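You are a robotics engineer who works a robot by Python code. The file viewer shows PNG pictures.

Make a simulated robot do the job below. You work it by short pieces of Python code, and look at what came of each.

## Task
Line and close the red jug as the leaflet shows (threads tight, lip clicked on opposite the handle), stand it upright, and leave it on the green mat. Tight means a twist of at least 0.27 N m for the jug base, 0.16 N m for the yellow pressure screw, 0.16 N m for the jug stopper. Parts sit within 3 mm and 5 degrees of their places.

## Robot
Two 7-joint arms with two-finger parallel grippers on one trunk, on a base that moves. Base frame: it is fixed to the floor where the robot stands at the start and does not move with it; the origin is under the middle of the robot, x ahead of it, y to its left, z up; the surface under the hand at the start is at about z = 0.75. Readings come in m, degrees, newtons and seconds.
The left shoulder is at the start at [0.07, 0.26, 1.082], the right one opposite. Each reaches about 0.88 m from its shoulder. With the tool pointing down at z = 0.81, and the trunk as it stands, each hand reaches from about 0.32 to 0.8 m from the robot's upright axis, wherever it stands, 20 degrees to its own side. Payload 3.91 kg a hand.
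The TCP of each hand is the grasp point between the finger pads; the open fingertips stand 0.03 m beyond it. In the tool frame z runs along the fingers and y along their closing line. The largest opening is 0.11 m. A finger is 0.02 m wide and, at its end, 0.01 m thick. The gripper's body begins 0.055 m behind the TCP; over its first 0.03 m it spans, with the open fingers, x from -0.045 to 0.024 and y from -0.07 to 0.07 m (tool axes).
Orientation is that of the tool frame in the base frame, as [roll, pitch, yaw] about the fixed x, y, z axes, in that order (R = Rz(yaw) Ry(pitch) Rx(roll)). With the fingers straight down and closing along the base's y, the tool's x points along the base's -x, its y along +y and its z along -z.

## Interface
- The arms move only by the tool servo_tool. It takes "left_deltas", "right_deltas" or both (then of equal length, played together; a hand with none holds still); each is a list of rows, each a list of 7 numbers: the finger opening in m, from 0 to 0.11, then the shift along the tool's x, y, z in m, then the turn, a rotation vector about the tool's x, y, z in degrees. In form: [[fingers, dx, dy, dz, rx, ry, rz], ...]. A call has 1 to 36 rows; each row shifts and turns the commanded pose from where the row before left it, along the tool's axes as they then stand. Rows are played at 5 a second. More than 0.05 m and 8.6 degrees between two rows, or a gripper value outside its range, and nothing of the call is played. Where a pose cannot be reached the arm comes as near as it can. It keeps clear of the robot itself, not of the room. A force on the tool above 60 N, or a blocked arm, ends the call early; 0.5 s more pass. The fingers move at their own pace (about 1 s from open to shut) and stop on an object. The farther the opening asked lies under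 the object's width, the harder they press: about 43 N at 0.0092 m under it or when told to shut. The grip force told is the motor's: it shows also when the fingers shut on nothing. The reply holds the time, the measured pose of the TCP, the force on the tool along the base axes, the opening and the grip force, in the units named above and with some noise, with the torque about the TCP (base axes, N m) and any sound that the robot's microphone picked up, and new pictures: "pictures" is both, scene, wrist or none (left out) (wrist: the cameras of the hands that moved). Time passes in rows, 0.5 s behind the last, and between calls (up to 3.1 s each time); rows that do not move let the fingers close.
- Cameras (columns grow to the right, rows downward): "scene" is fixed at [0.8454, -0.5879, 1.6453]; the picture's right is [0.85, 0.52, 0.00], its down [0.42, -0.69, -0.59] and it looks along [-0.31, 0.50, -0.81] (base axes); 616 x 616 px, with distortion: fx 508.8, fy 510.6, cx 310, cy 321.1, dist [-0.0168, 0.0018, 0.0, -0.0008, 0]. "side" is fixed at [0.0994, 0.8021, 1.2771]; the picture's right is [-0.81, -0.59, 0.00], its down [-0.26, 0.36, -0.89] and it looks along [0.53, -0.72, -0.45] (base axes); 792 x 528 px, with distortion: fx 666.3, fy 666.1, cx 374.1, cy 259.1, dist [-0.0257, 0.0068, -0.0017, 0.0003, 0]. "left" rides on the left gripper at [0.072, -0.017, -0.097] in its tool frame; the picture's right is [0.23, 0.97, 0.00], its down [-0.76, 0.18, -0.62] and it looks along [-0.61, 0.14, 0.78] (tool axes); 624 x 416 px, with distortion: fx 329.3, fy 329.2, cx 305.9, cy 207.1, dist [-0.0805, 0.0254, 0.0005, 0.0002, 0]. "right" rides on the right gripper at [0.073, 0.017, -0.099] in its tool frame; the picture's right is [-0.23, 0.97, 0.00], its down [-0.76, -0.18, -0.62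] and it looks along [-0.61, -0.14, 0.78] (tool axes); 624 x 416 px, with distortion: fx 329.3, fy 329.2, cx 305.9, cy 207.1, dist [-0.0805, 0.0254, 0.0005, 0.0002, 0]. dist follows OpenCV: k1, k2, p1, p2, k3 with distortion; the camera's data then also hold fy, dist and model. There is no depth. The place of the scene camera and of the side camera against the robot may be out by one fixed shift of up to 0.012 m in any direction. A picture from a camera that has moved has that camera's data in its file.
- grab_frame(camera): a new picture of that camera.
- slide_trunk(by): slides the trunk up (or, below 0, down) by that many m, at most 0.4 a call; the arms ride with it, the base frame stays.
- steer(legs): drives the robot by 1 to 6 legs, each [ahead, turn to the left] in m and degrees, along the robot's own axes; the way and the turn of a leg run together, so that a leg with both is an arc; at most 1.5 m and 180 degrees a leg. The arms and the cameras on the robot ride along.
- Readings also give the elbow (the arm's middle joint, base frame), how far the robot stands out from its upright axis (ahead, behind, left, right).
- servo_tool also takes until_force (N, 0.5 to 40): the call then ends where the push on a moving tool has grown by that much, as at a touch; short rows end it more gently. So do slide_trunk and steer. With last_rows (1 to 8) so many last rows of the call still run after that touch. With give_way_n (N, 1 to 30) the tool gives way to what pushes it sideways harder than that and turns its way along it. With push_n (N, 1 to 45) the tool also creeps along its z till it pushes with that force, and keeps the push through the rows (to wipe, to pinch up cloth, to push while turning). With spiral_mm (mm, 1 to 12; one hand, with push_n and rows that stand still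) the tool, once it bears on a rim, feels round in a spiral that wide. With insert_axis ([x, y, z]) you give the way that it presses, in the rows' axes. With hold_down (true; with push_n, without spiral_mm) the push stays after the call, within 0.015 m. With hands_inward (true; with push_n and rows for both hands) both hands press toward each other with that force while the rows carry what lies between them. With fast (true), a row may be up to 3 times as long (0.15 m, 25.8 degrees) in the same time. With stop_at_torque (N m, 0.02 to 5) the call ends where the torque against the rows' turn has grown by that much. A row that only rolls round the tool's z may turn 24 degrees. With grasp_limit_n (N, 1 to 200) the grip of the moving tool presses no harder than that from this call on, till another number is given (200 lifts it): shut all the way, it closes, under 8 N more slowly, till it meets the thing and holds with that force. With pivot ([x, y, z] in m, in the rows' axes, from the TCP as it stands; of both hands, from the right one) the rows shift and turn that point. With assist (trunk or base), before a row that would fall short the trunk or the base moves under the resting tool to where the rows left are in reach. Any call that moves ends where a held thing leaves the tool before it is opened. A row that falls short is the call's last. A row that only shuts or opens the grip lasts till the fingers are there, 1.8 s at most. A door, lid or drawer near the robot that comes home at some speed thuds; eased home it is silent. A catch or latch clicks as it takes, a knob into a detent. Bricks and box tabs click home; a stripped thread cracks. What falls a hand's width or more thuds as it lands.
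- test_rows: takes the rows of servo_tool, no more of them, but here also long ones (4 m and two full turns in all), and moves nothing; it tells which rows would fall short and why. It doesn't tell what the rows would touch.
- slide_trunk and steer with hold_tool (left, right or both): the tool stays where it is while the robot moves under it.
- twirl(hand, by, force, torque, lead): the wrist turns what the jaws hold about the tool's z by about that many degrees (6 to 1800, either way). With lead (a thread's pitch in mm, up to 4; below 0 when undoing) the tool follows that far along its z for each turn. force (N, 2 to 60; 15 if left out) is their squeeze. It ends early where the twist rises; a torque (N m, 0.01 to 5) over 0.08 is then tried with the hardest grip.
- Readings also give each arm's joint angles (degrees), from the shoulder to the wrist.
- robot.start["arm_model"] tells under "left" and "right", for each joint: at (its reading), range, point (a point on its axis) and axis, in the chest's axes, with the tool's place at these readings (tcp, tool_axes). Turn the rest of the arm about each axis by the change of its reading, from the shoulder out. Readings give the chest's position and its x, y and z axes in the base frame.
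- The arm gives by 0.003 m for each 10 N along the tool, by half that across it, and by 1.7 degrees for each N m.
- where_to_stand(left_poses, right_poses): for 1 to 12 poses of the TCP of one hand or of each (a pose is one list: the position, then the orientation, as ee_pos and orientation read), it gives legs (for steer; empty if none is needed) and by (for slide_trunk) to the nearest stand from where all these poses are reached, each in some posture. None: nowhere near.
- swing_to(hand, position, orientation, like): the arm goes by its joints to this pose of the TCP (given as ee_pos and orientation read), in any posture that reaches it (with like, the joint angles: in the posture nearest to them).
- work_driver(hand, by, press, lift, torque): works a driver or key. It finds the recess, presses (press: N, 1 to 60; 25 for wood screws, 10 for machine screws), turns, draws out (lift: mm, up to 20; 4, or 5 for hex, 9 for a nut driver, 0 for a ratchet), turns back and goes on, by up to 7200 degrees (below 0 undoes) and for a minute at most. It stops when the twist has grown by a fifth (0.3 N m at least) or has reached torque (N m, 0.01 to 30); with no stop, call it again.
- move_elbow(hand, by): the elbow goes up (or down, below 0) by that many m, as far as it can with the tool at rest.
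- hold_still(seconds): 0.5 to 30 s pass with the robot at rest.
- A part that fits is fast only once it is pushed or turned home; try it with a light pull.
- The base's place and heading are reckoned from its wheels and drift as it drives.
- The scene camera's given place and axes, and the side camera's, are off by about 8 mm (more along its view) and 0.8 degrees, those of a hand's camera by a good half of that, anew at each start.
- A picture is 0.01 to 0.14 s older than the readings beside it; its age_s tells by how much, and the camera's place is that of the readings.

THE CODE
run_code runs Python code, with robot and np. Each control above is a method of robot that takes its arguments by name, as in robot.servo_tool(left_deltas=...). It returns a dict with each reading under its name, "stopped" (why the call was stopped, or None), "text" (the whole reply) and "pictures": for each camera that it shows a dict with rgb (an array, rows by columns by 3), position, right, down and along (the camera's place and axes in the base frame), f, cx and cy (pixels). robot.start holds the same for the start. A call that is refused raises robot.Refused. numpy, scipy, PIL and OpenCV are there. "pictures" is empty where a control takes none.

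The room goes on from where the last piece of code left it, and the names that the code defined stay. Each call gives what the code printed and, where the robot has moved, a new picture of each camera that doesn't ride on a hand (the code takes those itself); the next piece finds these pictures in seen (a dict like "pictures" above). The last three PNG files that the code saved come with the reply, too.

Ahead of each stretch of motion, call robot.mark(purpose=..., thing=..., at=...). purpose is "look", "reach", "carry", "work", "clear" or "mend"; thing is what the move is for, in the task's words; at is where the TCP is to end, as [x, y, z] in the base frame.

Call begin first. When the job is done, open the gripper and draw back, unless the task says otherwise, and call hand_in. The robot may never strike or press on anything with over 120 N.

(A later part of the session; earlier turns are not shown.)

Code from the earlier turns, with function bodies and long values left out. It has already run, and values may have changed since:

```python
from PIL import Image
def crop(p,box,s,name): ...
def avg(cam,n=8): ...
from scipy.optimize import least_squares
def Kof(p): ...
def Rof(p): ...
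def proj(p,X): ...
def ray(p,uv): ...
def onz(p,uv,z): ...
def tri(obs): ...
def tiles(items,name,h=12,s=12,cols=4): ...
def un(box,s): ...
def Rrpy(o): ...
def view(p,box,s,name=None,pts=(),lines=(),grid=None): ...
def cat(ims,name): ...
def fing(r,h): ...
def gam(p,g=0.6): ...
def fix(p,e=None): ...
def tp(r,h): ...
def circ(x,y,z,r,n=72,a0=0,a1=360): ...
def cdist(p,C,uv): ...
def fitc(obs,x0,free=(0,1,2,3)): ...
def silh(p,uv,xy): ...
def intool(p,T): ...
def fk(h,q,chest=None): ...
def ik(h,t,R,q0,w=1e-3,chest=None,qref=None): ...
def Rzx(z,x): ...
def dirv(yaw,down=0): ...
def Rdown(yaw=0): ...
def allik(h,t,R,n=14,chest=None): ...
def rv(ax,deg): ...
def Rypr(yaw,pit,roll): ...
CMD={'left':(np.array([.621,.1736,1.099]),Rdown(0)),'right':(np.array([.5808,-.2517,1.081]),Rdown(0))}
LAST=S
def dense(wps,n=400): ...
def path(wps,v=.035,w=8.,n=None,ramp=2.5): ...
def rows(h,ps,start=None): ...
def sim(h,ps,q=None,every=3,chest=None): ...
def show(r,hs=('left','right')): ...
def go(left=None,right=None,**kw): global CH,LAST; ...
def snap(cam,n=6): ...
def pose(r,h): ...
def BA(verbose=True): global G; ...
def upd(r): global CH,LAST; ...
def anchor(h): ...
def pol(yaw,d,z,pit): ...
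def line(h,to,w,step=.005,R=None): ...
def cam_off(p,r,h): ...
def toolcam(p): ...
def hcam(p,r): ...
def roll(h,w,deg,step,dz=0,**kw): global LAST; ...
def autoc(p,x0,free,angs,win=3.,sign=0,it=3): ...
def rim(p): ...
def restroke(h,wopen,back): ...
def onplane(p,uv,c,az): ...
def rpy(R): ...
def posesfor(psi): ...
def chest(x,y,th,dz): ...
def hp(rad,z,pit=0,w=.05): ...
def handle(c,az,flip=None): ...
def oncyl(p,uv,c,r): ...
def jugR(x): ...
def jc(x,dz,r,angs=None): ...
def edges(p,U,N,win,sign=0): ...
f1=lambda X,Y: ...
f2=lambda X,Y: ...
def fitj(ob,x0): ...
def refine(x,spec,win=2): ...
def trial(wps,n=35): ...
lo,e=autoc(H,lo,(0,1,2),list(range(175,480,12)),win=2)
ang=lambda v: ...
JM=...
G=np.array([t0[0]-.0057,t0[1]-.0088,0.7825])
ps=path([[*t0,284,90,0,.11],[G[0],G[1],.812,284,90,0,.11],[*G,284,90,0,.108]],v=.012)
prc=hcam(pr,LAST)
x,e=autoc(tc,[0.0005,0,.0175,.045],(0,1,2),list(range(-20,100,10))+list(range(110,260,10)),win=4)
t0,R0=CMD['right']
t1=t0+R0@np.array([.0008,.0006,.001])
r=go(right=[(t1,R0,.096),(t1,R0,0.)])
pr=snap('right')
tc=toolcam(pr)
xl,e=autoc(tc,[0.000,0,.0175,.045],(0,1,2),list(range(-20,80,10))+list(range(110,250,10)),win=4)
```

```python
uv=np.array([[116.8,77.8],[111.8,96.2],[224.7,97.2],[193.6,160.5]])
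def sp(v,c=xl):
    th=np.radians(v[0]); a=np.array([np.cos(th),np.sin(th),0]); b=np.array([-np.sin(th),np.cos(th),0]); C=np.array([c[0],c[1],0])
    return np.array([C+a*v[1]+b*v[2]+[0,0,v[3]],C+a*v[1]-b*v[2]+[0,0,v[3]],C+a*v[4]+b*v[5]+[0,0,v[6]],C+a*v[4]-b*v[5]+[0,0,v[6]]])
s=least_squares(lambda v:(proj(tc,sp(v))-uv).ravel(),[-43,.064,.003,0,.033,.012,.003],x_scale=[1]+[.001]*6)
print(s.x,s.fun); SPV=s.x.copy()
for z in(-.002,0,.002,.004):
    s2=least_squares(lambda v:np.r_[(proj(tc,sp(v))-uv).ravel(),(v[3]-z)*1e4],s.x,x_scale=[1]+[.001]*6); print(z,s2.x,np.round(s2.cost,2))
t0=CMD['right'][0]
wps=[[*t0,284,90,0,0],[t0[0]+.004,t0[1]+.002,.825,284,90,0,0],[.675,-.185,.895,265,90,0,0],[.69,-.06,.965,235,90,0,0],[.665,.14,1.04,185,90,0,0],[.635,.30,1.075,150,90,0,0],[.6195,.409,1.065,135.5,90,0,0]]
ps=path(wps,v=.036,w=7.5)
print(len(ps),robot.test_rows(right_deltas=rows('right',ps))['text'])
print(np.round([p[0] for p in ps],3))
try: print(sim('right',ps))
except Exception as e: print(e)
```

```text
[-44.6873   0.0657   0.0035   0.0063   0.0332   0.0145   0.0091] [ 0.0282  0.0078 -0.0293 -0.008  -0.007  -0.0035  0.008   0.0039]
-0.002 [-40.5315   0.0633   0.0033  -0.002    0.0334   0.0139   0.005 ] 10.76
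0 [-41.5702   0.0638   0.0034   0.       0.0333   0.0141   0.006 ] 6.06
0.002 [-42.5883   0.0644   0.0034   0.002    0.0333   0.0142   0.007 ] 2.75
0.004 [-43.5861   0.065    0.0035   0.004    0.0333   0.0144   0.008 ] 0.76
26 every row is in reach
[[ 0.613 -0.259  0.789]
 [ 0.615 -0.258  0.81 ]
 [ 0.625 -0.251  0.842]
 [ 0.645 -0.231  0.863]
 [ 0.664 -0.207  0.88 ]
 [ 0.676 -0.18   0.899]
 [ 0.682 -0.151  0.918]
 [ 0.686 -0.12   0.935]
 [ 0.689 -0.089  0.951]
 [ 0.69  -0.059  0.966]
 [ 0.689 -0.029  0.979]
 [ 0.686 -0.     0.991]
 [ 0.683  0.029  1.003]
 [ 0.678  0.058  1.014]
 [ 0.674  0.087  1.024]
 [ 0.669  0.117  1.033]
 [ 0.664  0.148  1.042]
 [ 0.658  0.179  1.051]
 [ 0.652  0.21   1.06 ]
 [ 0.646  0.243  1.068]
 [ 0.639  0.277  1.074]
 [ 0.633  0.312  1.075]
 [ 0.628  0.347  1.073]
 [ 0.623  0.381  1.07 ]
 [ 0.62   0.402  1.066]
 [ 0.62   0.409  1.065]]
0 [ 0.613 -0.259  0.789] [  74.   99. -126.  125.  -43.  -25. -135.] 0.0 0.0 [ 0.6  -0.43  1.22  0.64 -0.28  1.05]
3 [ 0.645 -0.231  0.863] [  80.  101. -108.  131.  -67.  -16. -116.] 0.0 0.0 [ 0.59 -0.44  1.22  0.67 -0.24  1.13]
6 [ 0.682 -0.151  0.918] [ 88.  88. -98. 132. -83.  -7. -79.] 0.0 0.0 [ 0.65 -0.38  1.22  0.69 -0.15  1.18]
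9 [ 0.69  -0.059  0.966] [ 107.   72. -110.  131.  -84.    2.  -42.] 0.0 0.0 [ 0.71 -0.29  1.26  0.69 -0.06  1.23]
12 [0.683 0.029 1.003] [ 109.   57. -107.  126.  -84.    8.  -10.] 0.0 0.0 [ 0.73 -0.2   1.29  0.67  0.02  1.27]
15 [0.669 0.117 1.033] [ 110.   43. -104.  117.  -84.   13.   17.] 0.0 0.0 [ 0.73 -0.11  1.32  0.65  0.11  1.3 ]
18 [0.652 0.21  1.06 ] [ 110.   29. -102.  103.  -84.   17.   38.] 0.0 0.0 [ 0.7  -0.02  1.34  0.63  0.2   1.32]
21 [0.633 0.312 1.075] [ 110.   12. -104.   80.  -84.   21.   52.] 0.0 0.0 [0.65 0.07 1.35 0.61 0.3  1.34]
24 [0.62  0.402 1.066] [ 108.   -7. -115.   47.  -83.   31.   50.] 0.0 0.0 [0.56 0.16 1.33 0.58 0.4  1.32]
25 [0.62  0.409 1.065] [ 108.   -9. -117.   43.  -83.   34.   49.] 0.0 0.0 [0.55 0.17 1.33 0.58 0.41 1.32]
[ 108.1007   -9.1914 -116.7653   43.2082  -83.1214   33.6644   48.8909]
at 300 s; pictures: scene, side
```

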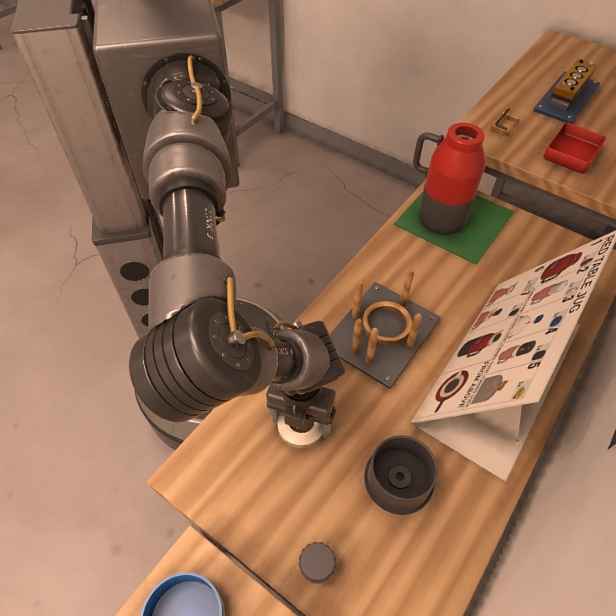

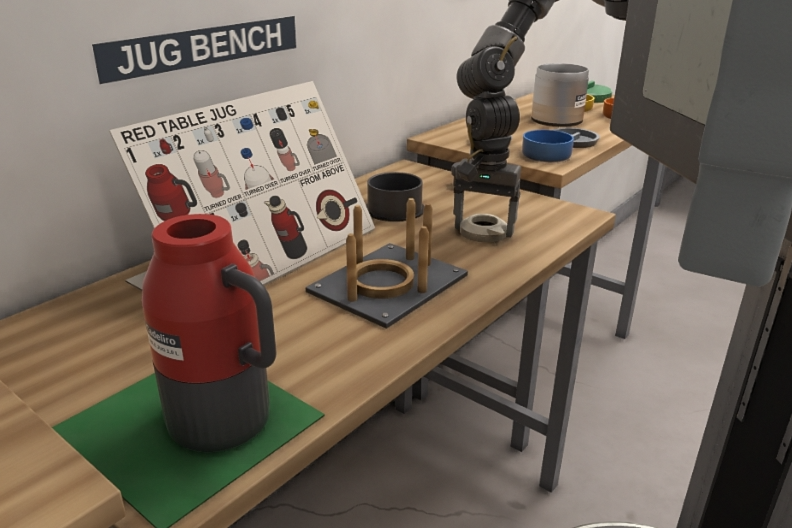

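```python
wps[-1]=[.6195,.409,1.054,134,90,0,0]
ps=path(wps,v=.036,w=7.5)
t=robot.test_rows(right_deltas=rows('right',ps))['text']; print(t); assert t.startswith('every')
robot.mark(purpose='carry',thing='lip',at=[.6195,.409,1.025])
r=go(right=ps)
pr=snap('right'); tc=toolcam(pr); prc=hcam(pr,r)
sc=fix(snap('scene')); sd=fix(snap('side'))
view(tc,(0,0,624,416),2,'a.png',lines=[circ(*xl)],pts=sp(SPV))
view(sd,(110,130,310,400),4,'b.png',lines=[circ(*JM),circ(JM[0],JM[1],1.0365,.045),circ(JM[0],JM[1],1.022,.045)],grid=20)
view(sc,(400,60,540,200),7,'c.png',lines=[circ(*JM),circ(JM[0],JM[1],1.0365,.045)],grid=10)
```

```text
every row is in reach
t 306.2 stopped: None
right [0.6212 0.4119 1.054 ] [-179.9, 0.2, -45.9] err mm [1.7 2.9 0. ] deg [0.2 0.1 0.1] 
   F [0.8, 1.1, -0.2] M [0.02, -0.03, 0.02] w 0.0889 grip 43.3 q [110.4, -9.2, -126.0, 49.1, -72.4, 40.7, 58.4]
{"right joints allow a turn about the tool's z of": [120.0, -250.0]}
at 306 s; pictures: scene, side, a.png, b.png, c.png
```

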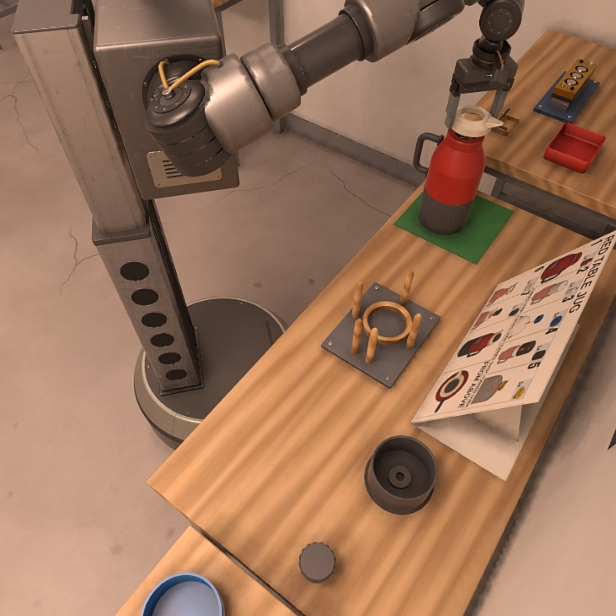

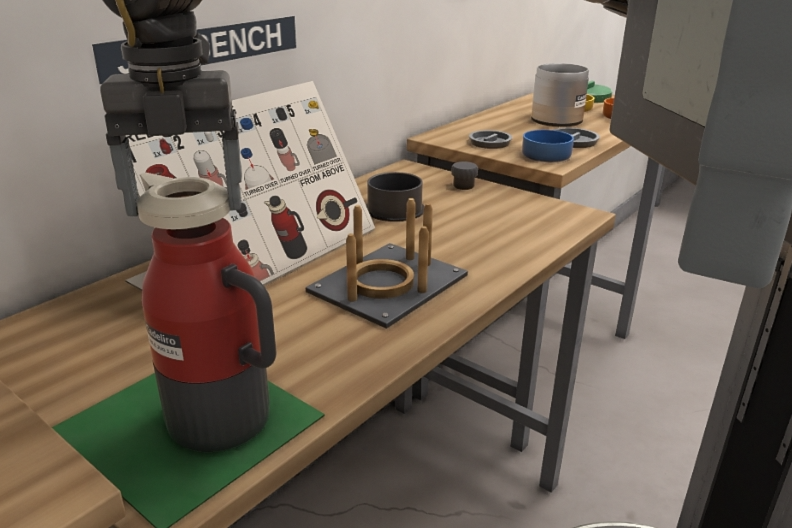

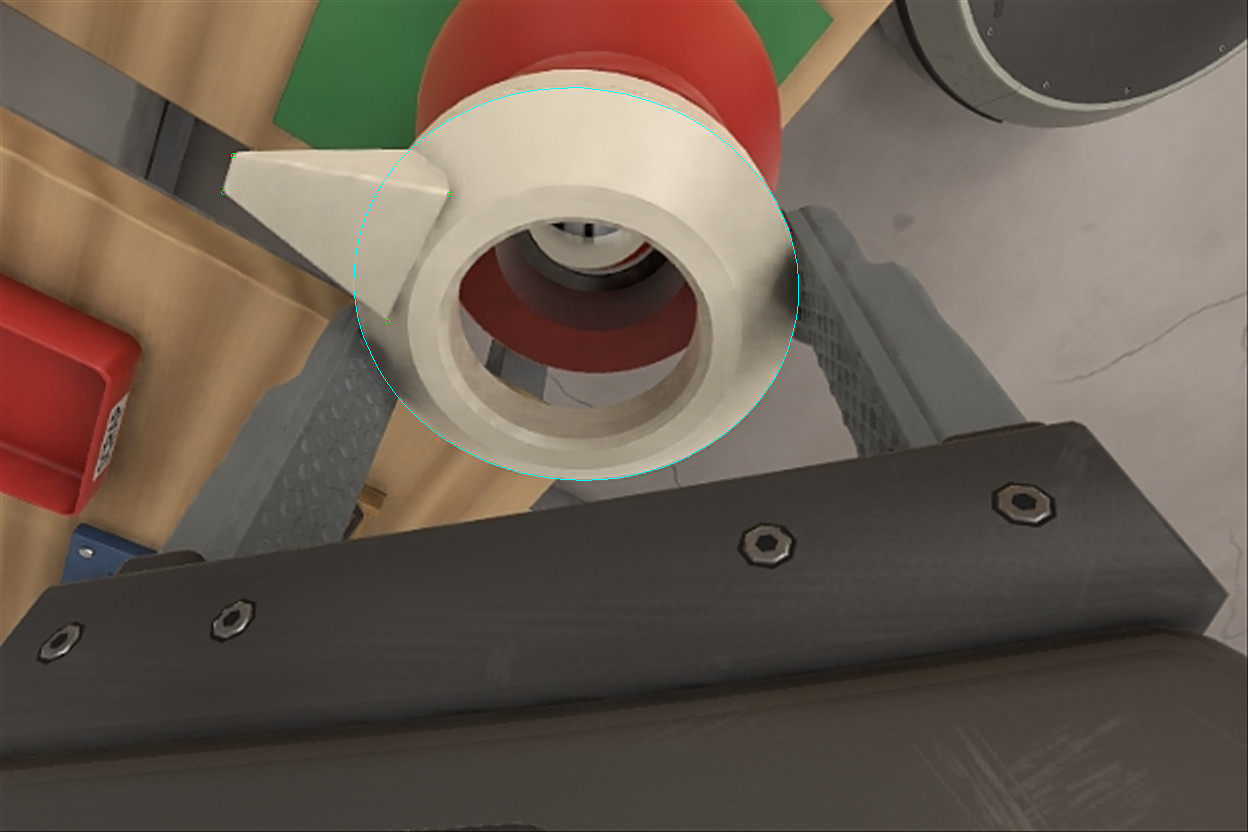

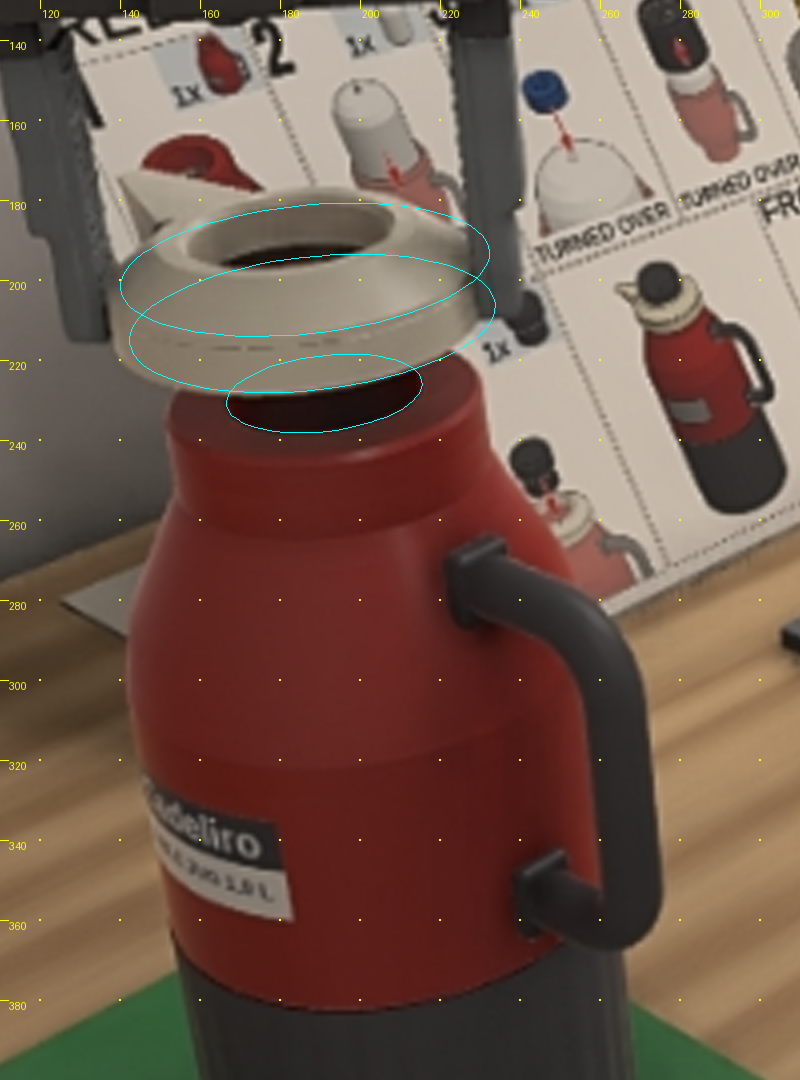

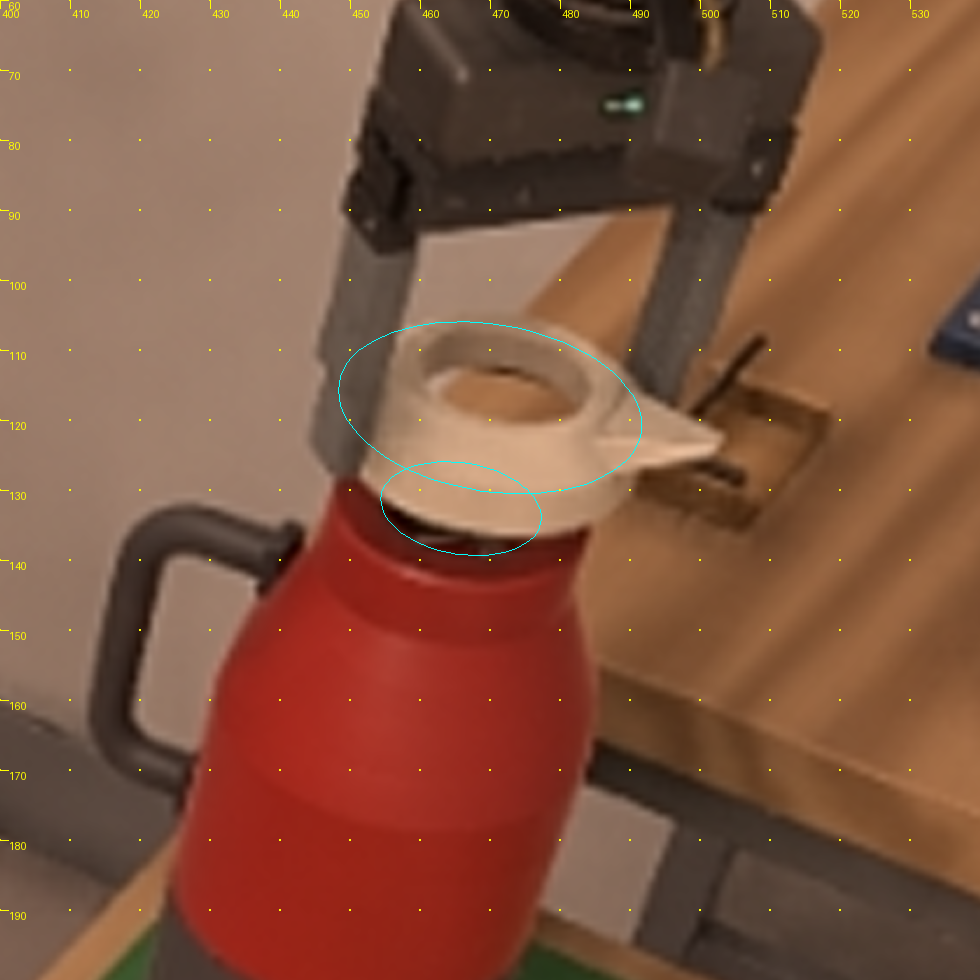

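```python
x1,e1=autoc(tc,[0.002,0.003,.052,.040],(0,1),list(range(160,222,4)),win=5); print(x1,e1)
x2,e2=autoc(tc,[x1[0],x1[1],.052,.0245],(0,1,3),list(range(130,270,6)),win=4); print(x2,e2)
x3,e3=autoc(tc,[x1[0],x1[1],.072,.040],(0,1),list(range(-15,55,4)),win=4); print(x3,e3)
tg=dict(tc); tg['rgb']=(255*(tc['rgb']/255.)**.7).astype(np.uint8)
view(tg,(190,0,410,220),5,'a.png',lines=[circ(*x1),circ(*x2),circ(*x3),circ(x1[0],x1[1],.125,.06)])
# fixed cameras
n1,e=autoc(sd,[JM[0],JM[1],1.0018,.040],(0,1),list(range(30,260,8)),win=2); print('neck side',n1,e)
l1,e=autoc(sd,[JM[0]+.002,JM[1]+.003,1.022,.045],(0,1),list(range(70,215,8)),win=2.5); print('lip side',l1,e)
l2,e=autoc(sc,[JM[0]+.002,JM[1]+.003,1.022,.045],(0,1),list(range(240,360,8)),win=2); print('lip scene',l2,e)
view(sd,(120,160,250,280),8,'b.png',lines=[circ(*n1),circ(*l1)],grid=10)
view(sc,(435,95,515,160),12,'c.png',lines=[circ(*n1),circ(*l1)],grid=10)
```

```text
[0.0027 0.0032 0.052  0.04  ] 0.22
[0.0013 0.0031 0.052  0.025 ] 0.23
[0.0012 0.0032 0.072  0.04  ] 0.45
neck side [0.6182 0.4126 1.0018 0.04  ] 0.84
lip side [0.6185 0.4165 1.022  0.045 ] 0.28
lip scene [0.6187 0.4156 1.022  0.045 ] 0.21
at 306 s; pictures: a.png, b.png, c.png
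```

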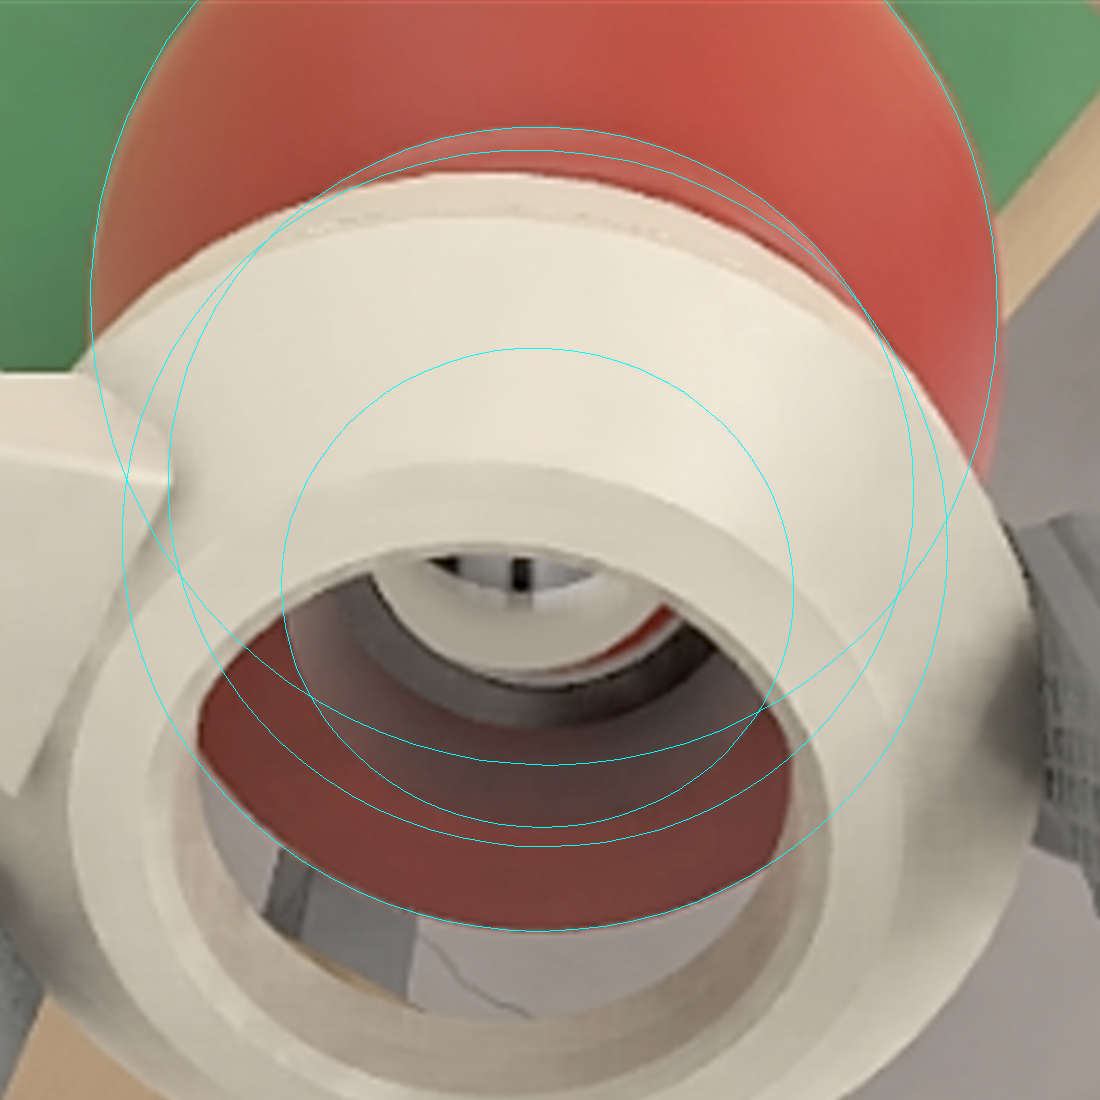

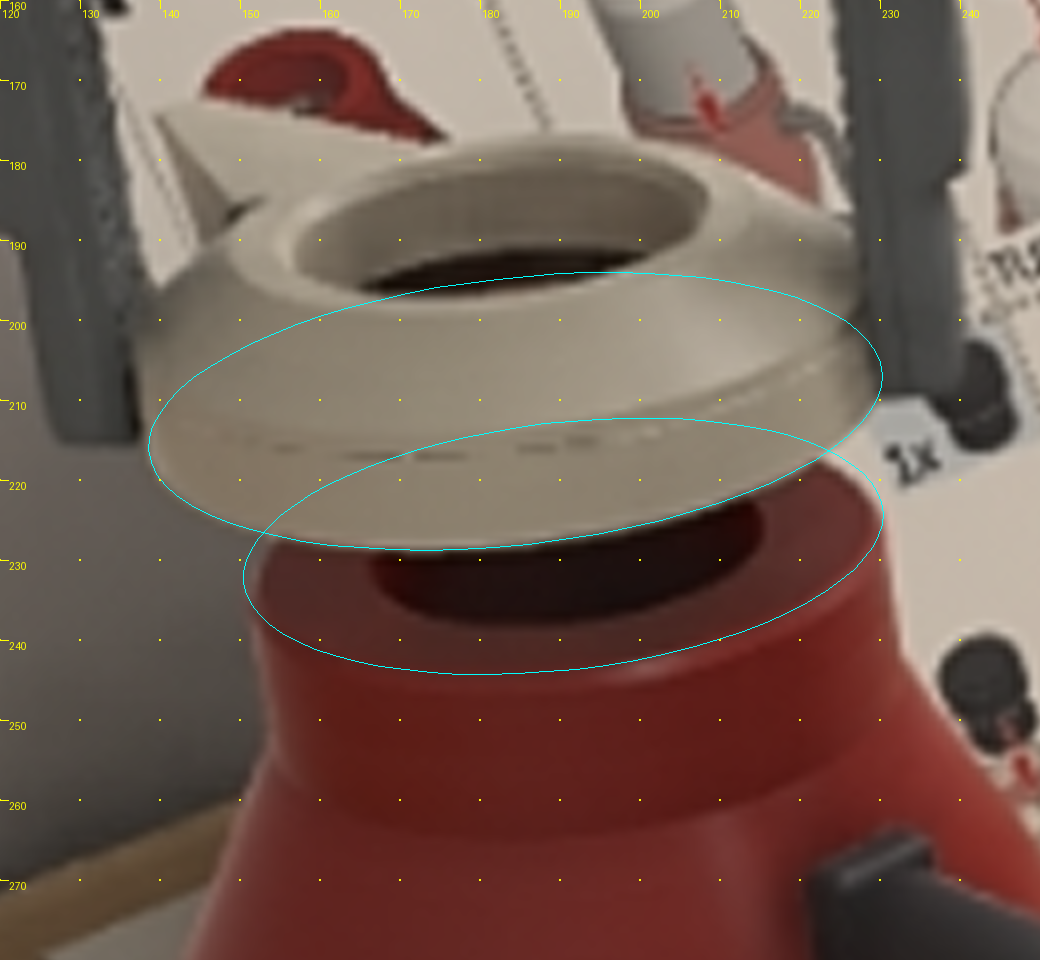

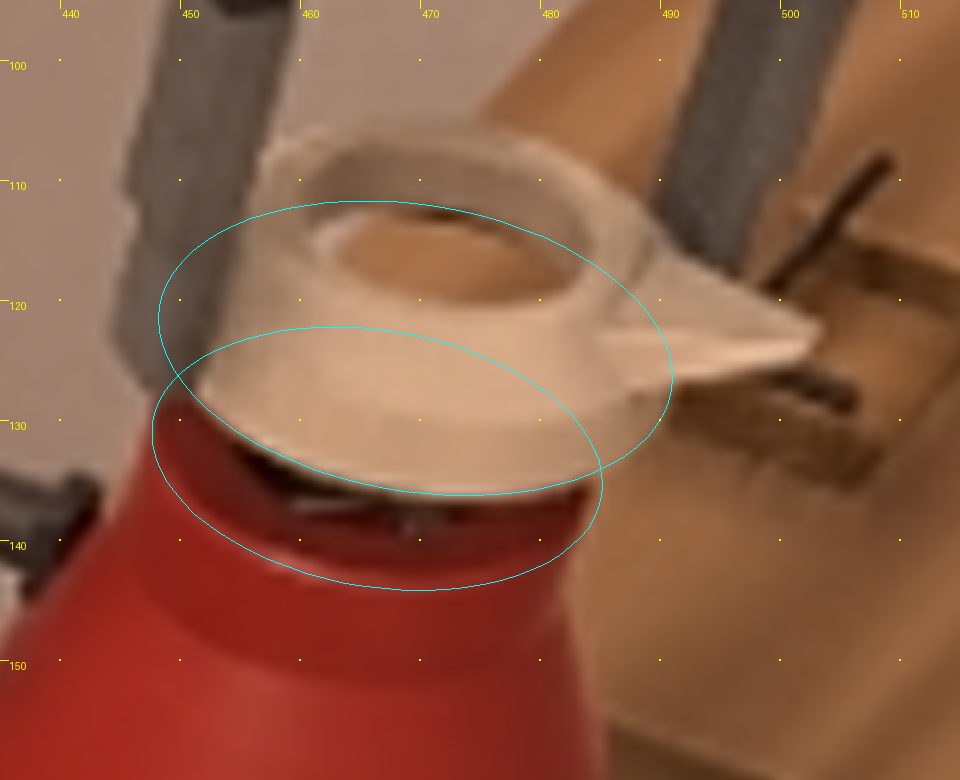

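```python
def spw(b,c,ztcp):
    v=SPV; th=np.radians(b); a=np.array([np.cos(th),np.sin(th),0]); n=np.array([-np.sin(th),np.cos(th),0]); C=np.array([c[0],c[1],ztcp])
    return np.array([C+a*v[1]+n*v[2]-[0,0,v[3]],C+a*v[1]-n*v[2]-[0,0,v[3]],C+a*v[4]-n*v[5]-[0,0,v[6]],C+a*v[4]+n*v[5]-[0,0,v[6]],C+a*v[1]+n*v[2]-[0,0,v[3]]])
for b in(-6,-3,0,3): print(b,np.round(proj(sd,spw(b,[.6186,.416],1.054))[:2],1).tolist(),np.round(proj(sc,spw(b,[.6186,.416],1.054))[:2],1).tolist())
def hnd(b,rr=.10):
    a=dirv(b,0); return np.array([[JM[0],JM[1],z]+a*q for q,z in((.05,.965),(rr-.02,.965),(rr,.95),(rr,.89),(rr-.015,.875),(.06,.875))])
A=view(sd,(130,160,190,200),10,lines=[spw(-1,[.6186,.416],1.054)],grid=10); B=view(sc,(460,100,520,140),10,lines=[spw(-1,[.6186,.416],1.054)],grid=10)
im=Image.new('RGB',(1200,400)); im.paste(A,(0,0)); im.paste(B,(600,0)); im.save('a.png')
view(sd,(200,250,300,380),8,'b.png',lines=[hnd(178.7)],grid=10); view(sc,(400,120,460,190),14,'c.png',lines=[hnd(178.7)],grid=10)
```

```text
-6 [[144.0, 172.3], [150.0, 170.6]] [[502.4, 123.5], [500.9, 125.0]]
-3 [[141.2, 173.2], [147.1, 171.4]] [[503.0, 122.7], [501.7, 124.3]]
0 [[138.5, 174.1], [144.2, 172.2]] [[503.5, 121.8], [502.4, 123.5]]
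3 [[135.9, 175.1], [141.4, 173.1]] [[503.9, 121.0], [503.0, 122.7]]
at 306 s; pictures: a.png, b.png, c.png
```

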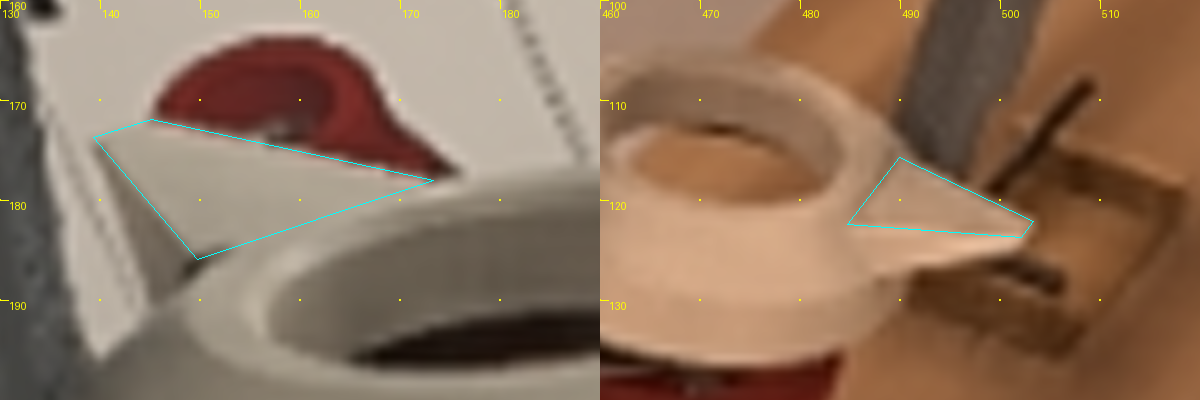

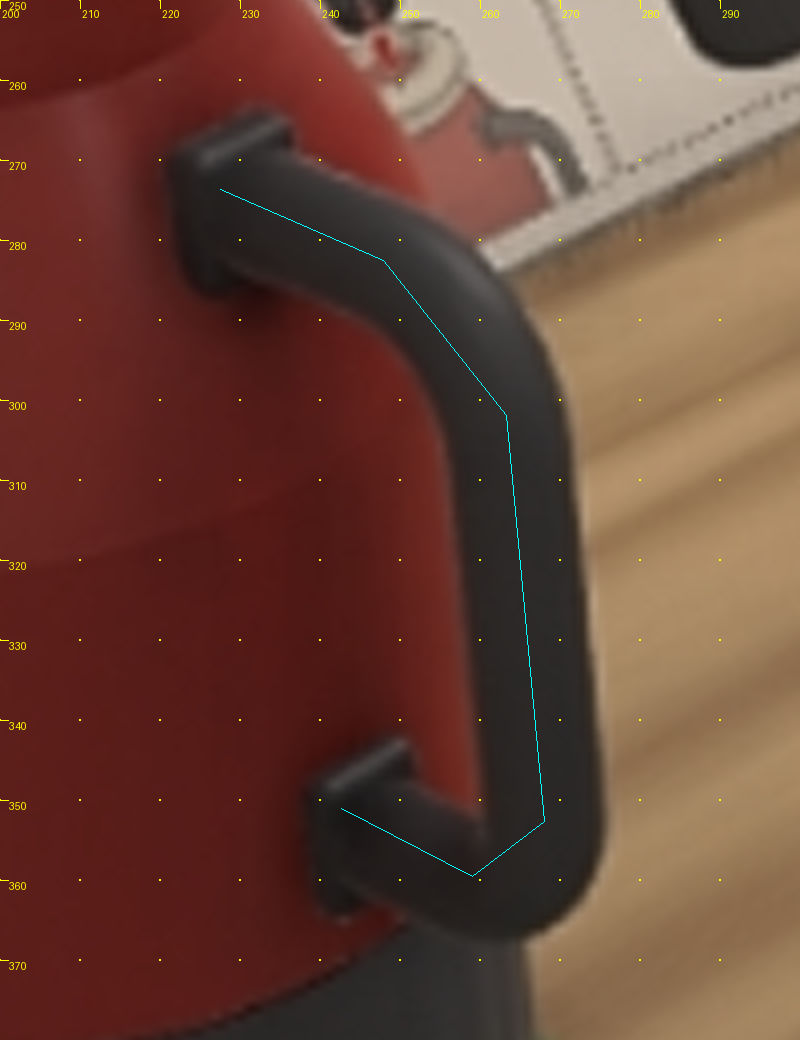

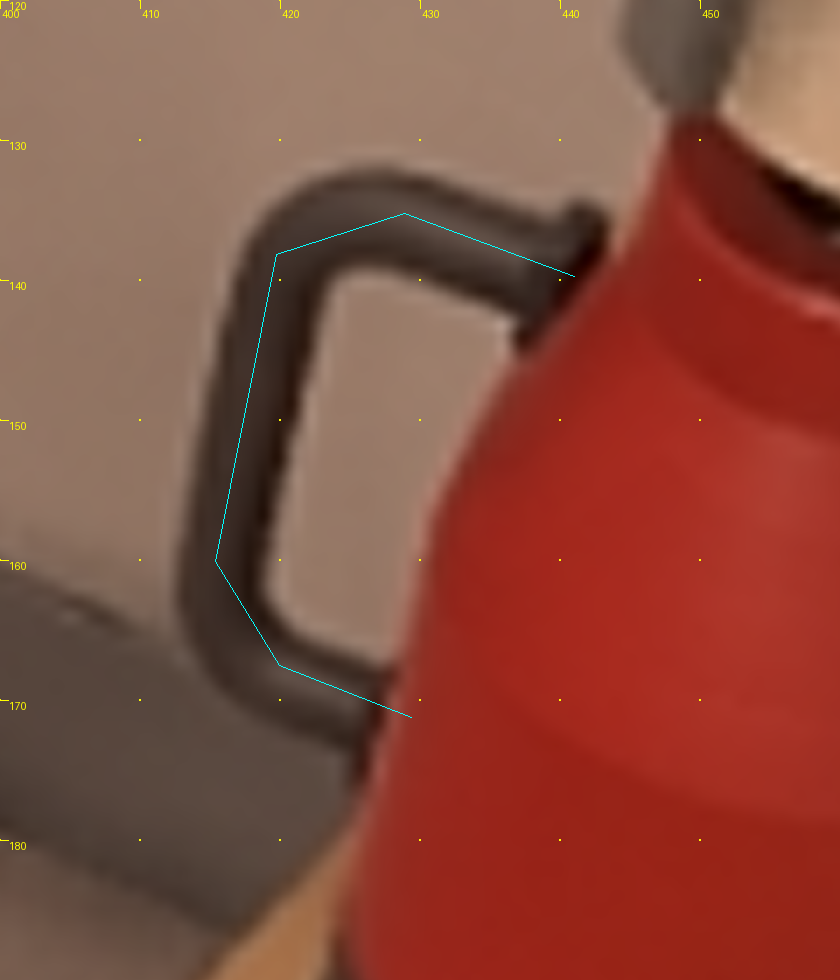

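```python
t0,R0=CMD['right']
c=t0+[-.0018,-.0032,0]
ps=[(t0+[-.0009,-.0016,-.004],R0,0.),(c+[0,0,-.008],R0,0.),(c+[0,0,-.012],R0,0.)]+[(c+[0,0,-.012-.0025*k],R0,0.) for k in range(1,11)]
robot.mark(purpose='carry',thing='lip',at=[c[0],c[1],1.022])
r=go(right=ps,until_force=5); print([l for l in r['text'].split('\n') if 'sound' in l or 'hear' in l])
def looks(box=(120,160,250,280)):
    global pr,tc,sc,sd
    pr=snap('right'); tc=toolcam(pr); sc=fix(snap('scene')); sd=fix(snap('side'))
    view(tc,(100,0,460,260),3,'a.png',lines=[circ(*xl)],pts=sp(SPV))
    view(sd,box,8,'b.png',grid=10); view(sc,(435,95,515,160),12,'c.png',grid=10)
looks()
```

```text
t 309.3 stopped: stopped in row 13 (right hand): the force on the tool changed by as much as was asked; the commanded pose now lies on the row's line, as far along as the tool got
right [0.6196 0.4081 1.0233] [180.0, -0.1, -45.8] err mm [1.9 2.3 6.3] deg [-0.1 -0.1  0.2] 
   F [-1.2, 1.5, 0.8] M [0.1, 0.09, -0.01] w 0.0889 grip 42.6 q [107.5, -7.8, -124.1, 51.7, -71.2, 35.9, 60.2]
{"right joints allow a turn about the tool's z of": [120.0, -250.0], 'heard': 'snap', 'stopped in row 13 (right hand)': "the force on the tool changed by as much as was asked; the commanded pose now lies on the row's line, as far along as the tool got"}
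['heard: snap']
at 309 s; pictures: scene, side, a.png, b.png, c.png
```

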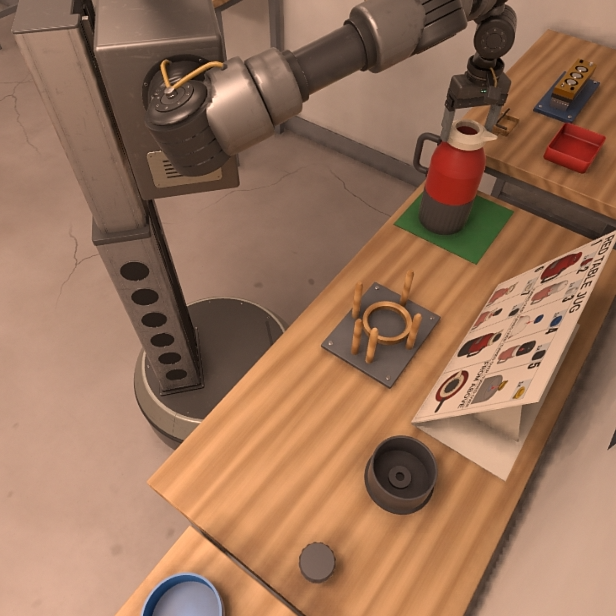

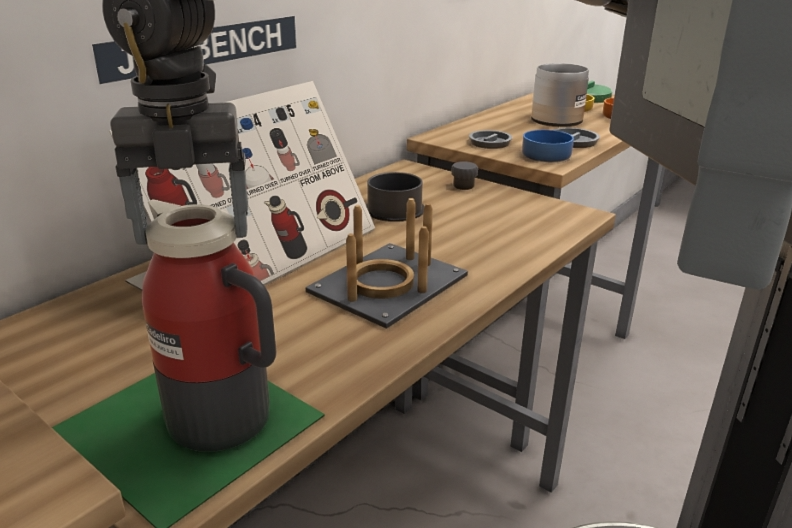

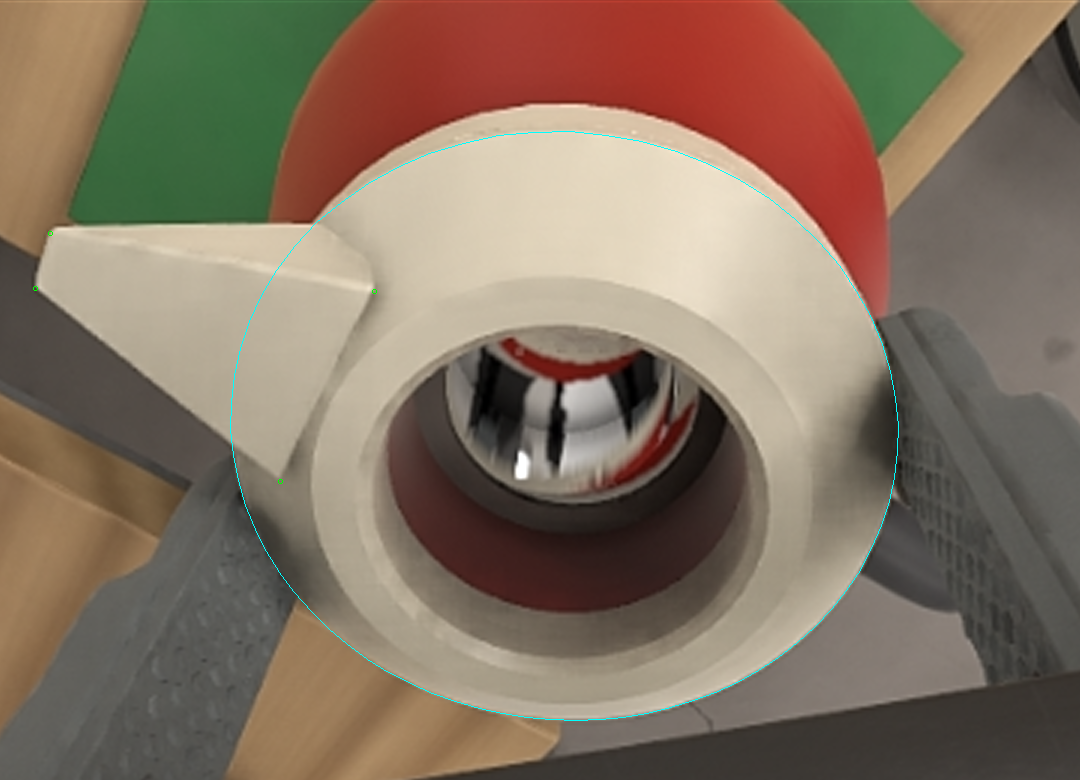

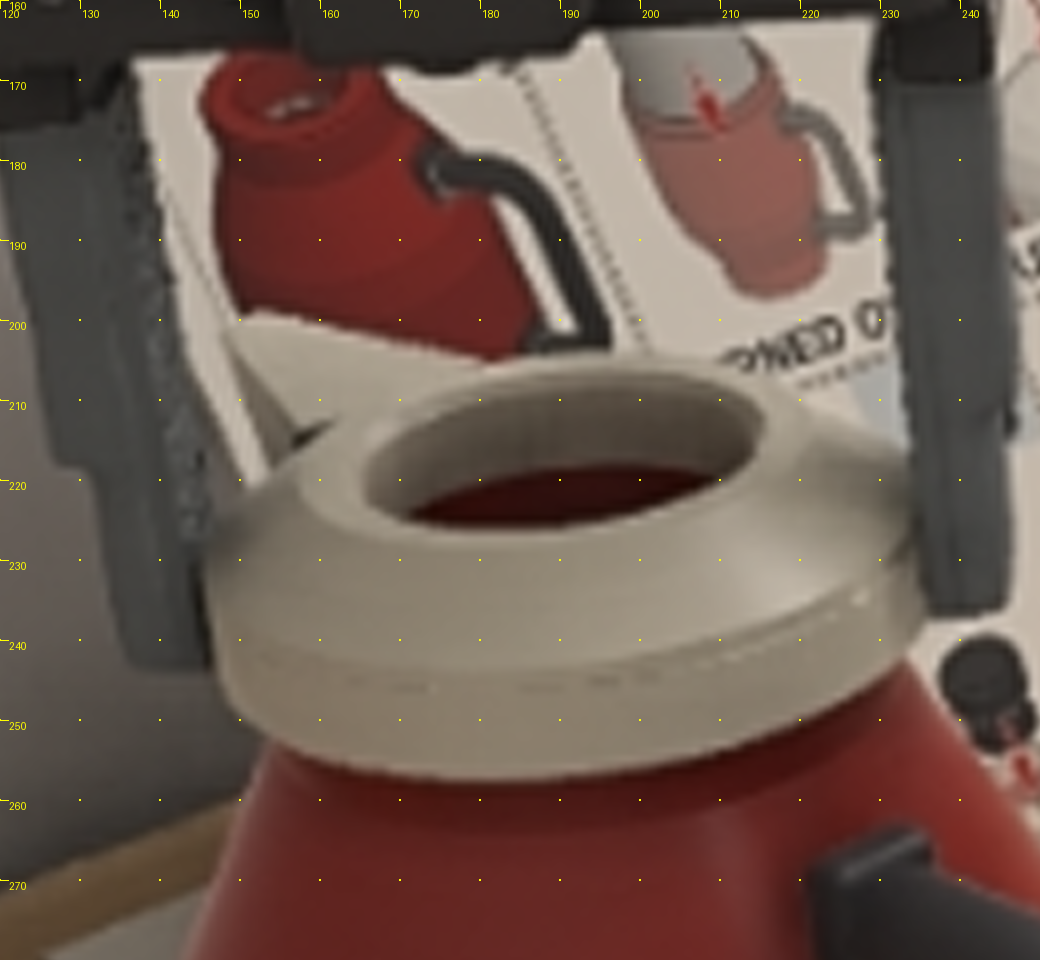

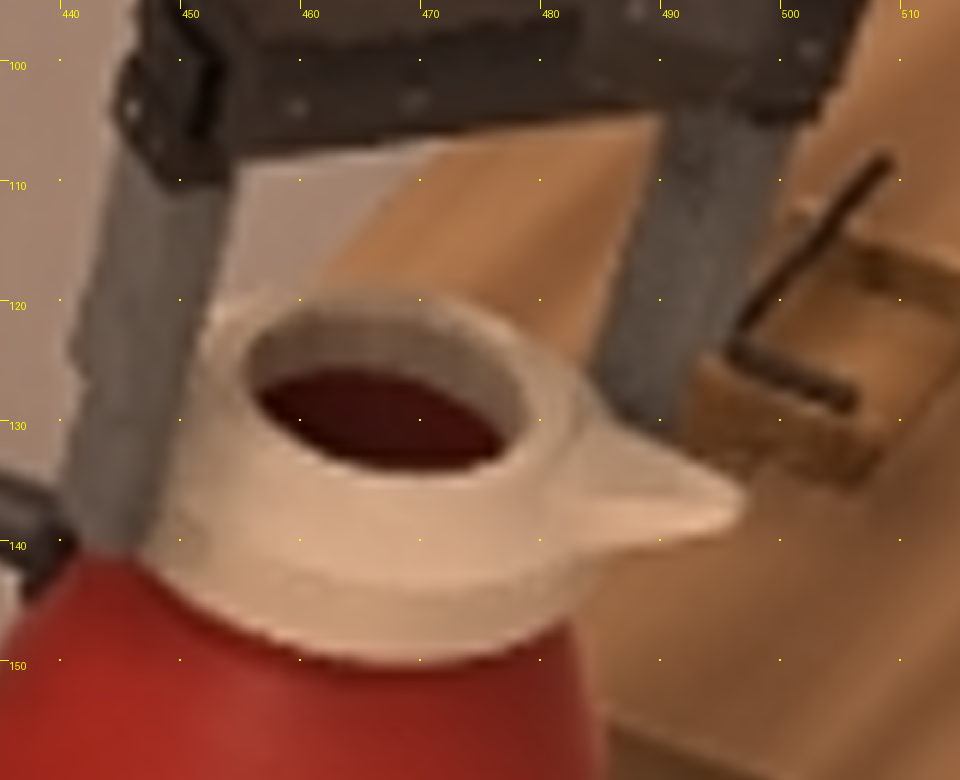

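```python
t0,R0=CMD['right']; z0=t0[2]
robot.mark(purpose='work',thing='lip',at=t0.tolist())
r=go(right=[(t0,R0,0.)]*4,push_n=14); print(r['right_ee_pos'], r.get('heard'))
print(r['text'][-400:])
```

```text
t 310.3 stopped: None
right [0.6179 0.4096 1.0224] [-179.9, -0.2, -45.8] err mm [-1.7  1.5 -0.9] deg [-0.  -0.1  0. ] 
   F [-1.0, 3.0, 14.1] M [-0.11, 0.08, 0.01] w 0.0889 grip 43.2 q [107.3, -8.2, -124.4, 50.9, -71.3, 36.2, 59.9]
{'left_mean force': [-0.22, -0.16, 0.11], 'right_mean force': [-0.5, 2.99, 10.59], "right joints allow a turn about the tool's z of": [120.0, -250.0]}
[0.6175, 0.4114, 1.0213] None
, -124.4, 50.9, -71.3, 36.2, 59.9]
right_elbow: [0.5612, 0.1715, 1.3164]
right joints allow a turn about the tool's z of: [120.0, -250.0]
trunk travel left (down, up): [-0.733, 0.207]
robot x, y, heading: [0.1268, -0.0027, 44.3]
stands out: [0.697, 0.284, 0.605, 0.324]
chest position: [0.1249, 0.0007, 1.223]
chest axes: [[0.7167, 0.6974, 0.001], [-0.6974, 0.7167, -0.0008], [-0.0013, -0.0001, 1.0]]
at 310 s; pictures: scene, side
```

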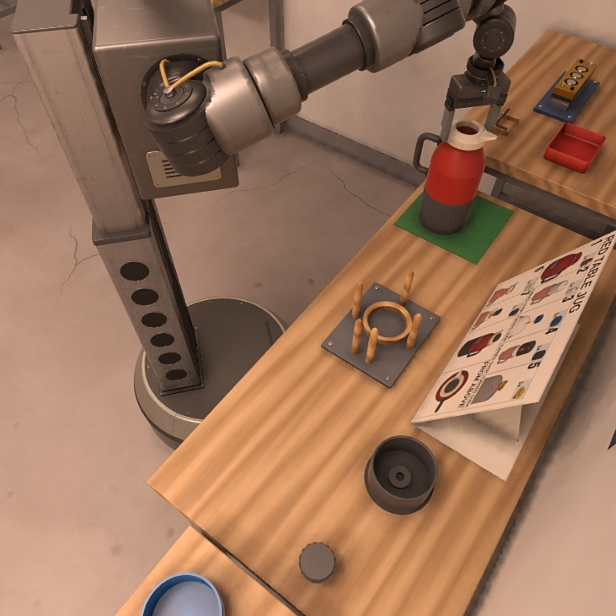

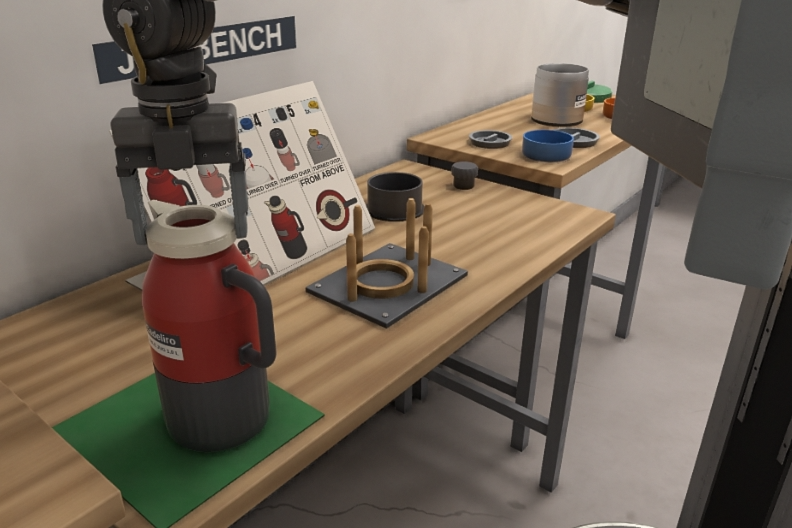

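```python
anchor('right'); t0,R0=CMD['right']
r=go(right=[(t0+[0,0,.0012],R0,0.),(t0+[0,0,.0024],R0,0.),(t0+[0,0,.0024],R0,0.),(t0+[0,0,.0024],R0,0.)])
looks()
```

```text
t 311.2 stopped: None
right [0.6181 0.4092 1.0225] [-179.9, -0.1, -45.9] err mm [ 0.2 -0.4 -2.3] deg [ 0.1 -0.1 -0.1] 
   F [-1.4, 3.1, 7.9] M [-0.01, 0.09, -0.06] w 0.0889 grip 43.1 q [107.3, -7.9, -124.1, 51.4, -71.3, 35.9, 60.1]
{'left_mean force': [-0.32, -0.07, -0.5], 'right_mean force': [-1.12, 3.1, 8.88], "right joints allow a turn about the tool's z of": [120.0, -250.0]}
at 311 s; pictures: scene, side, a.png, b.png, c.png
```

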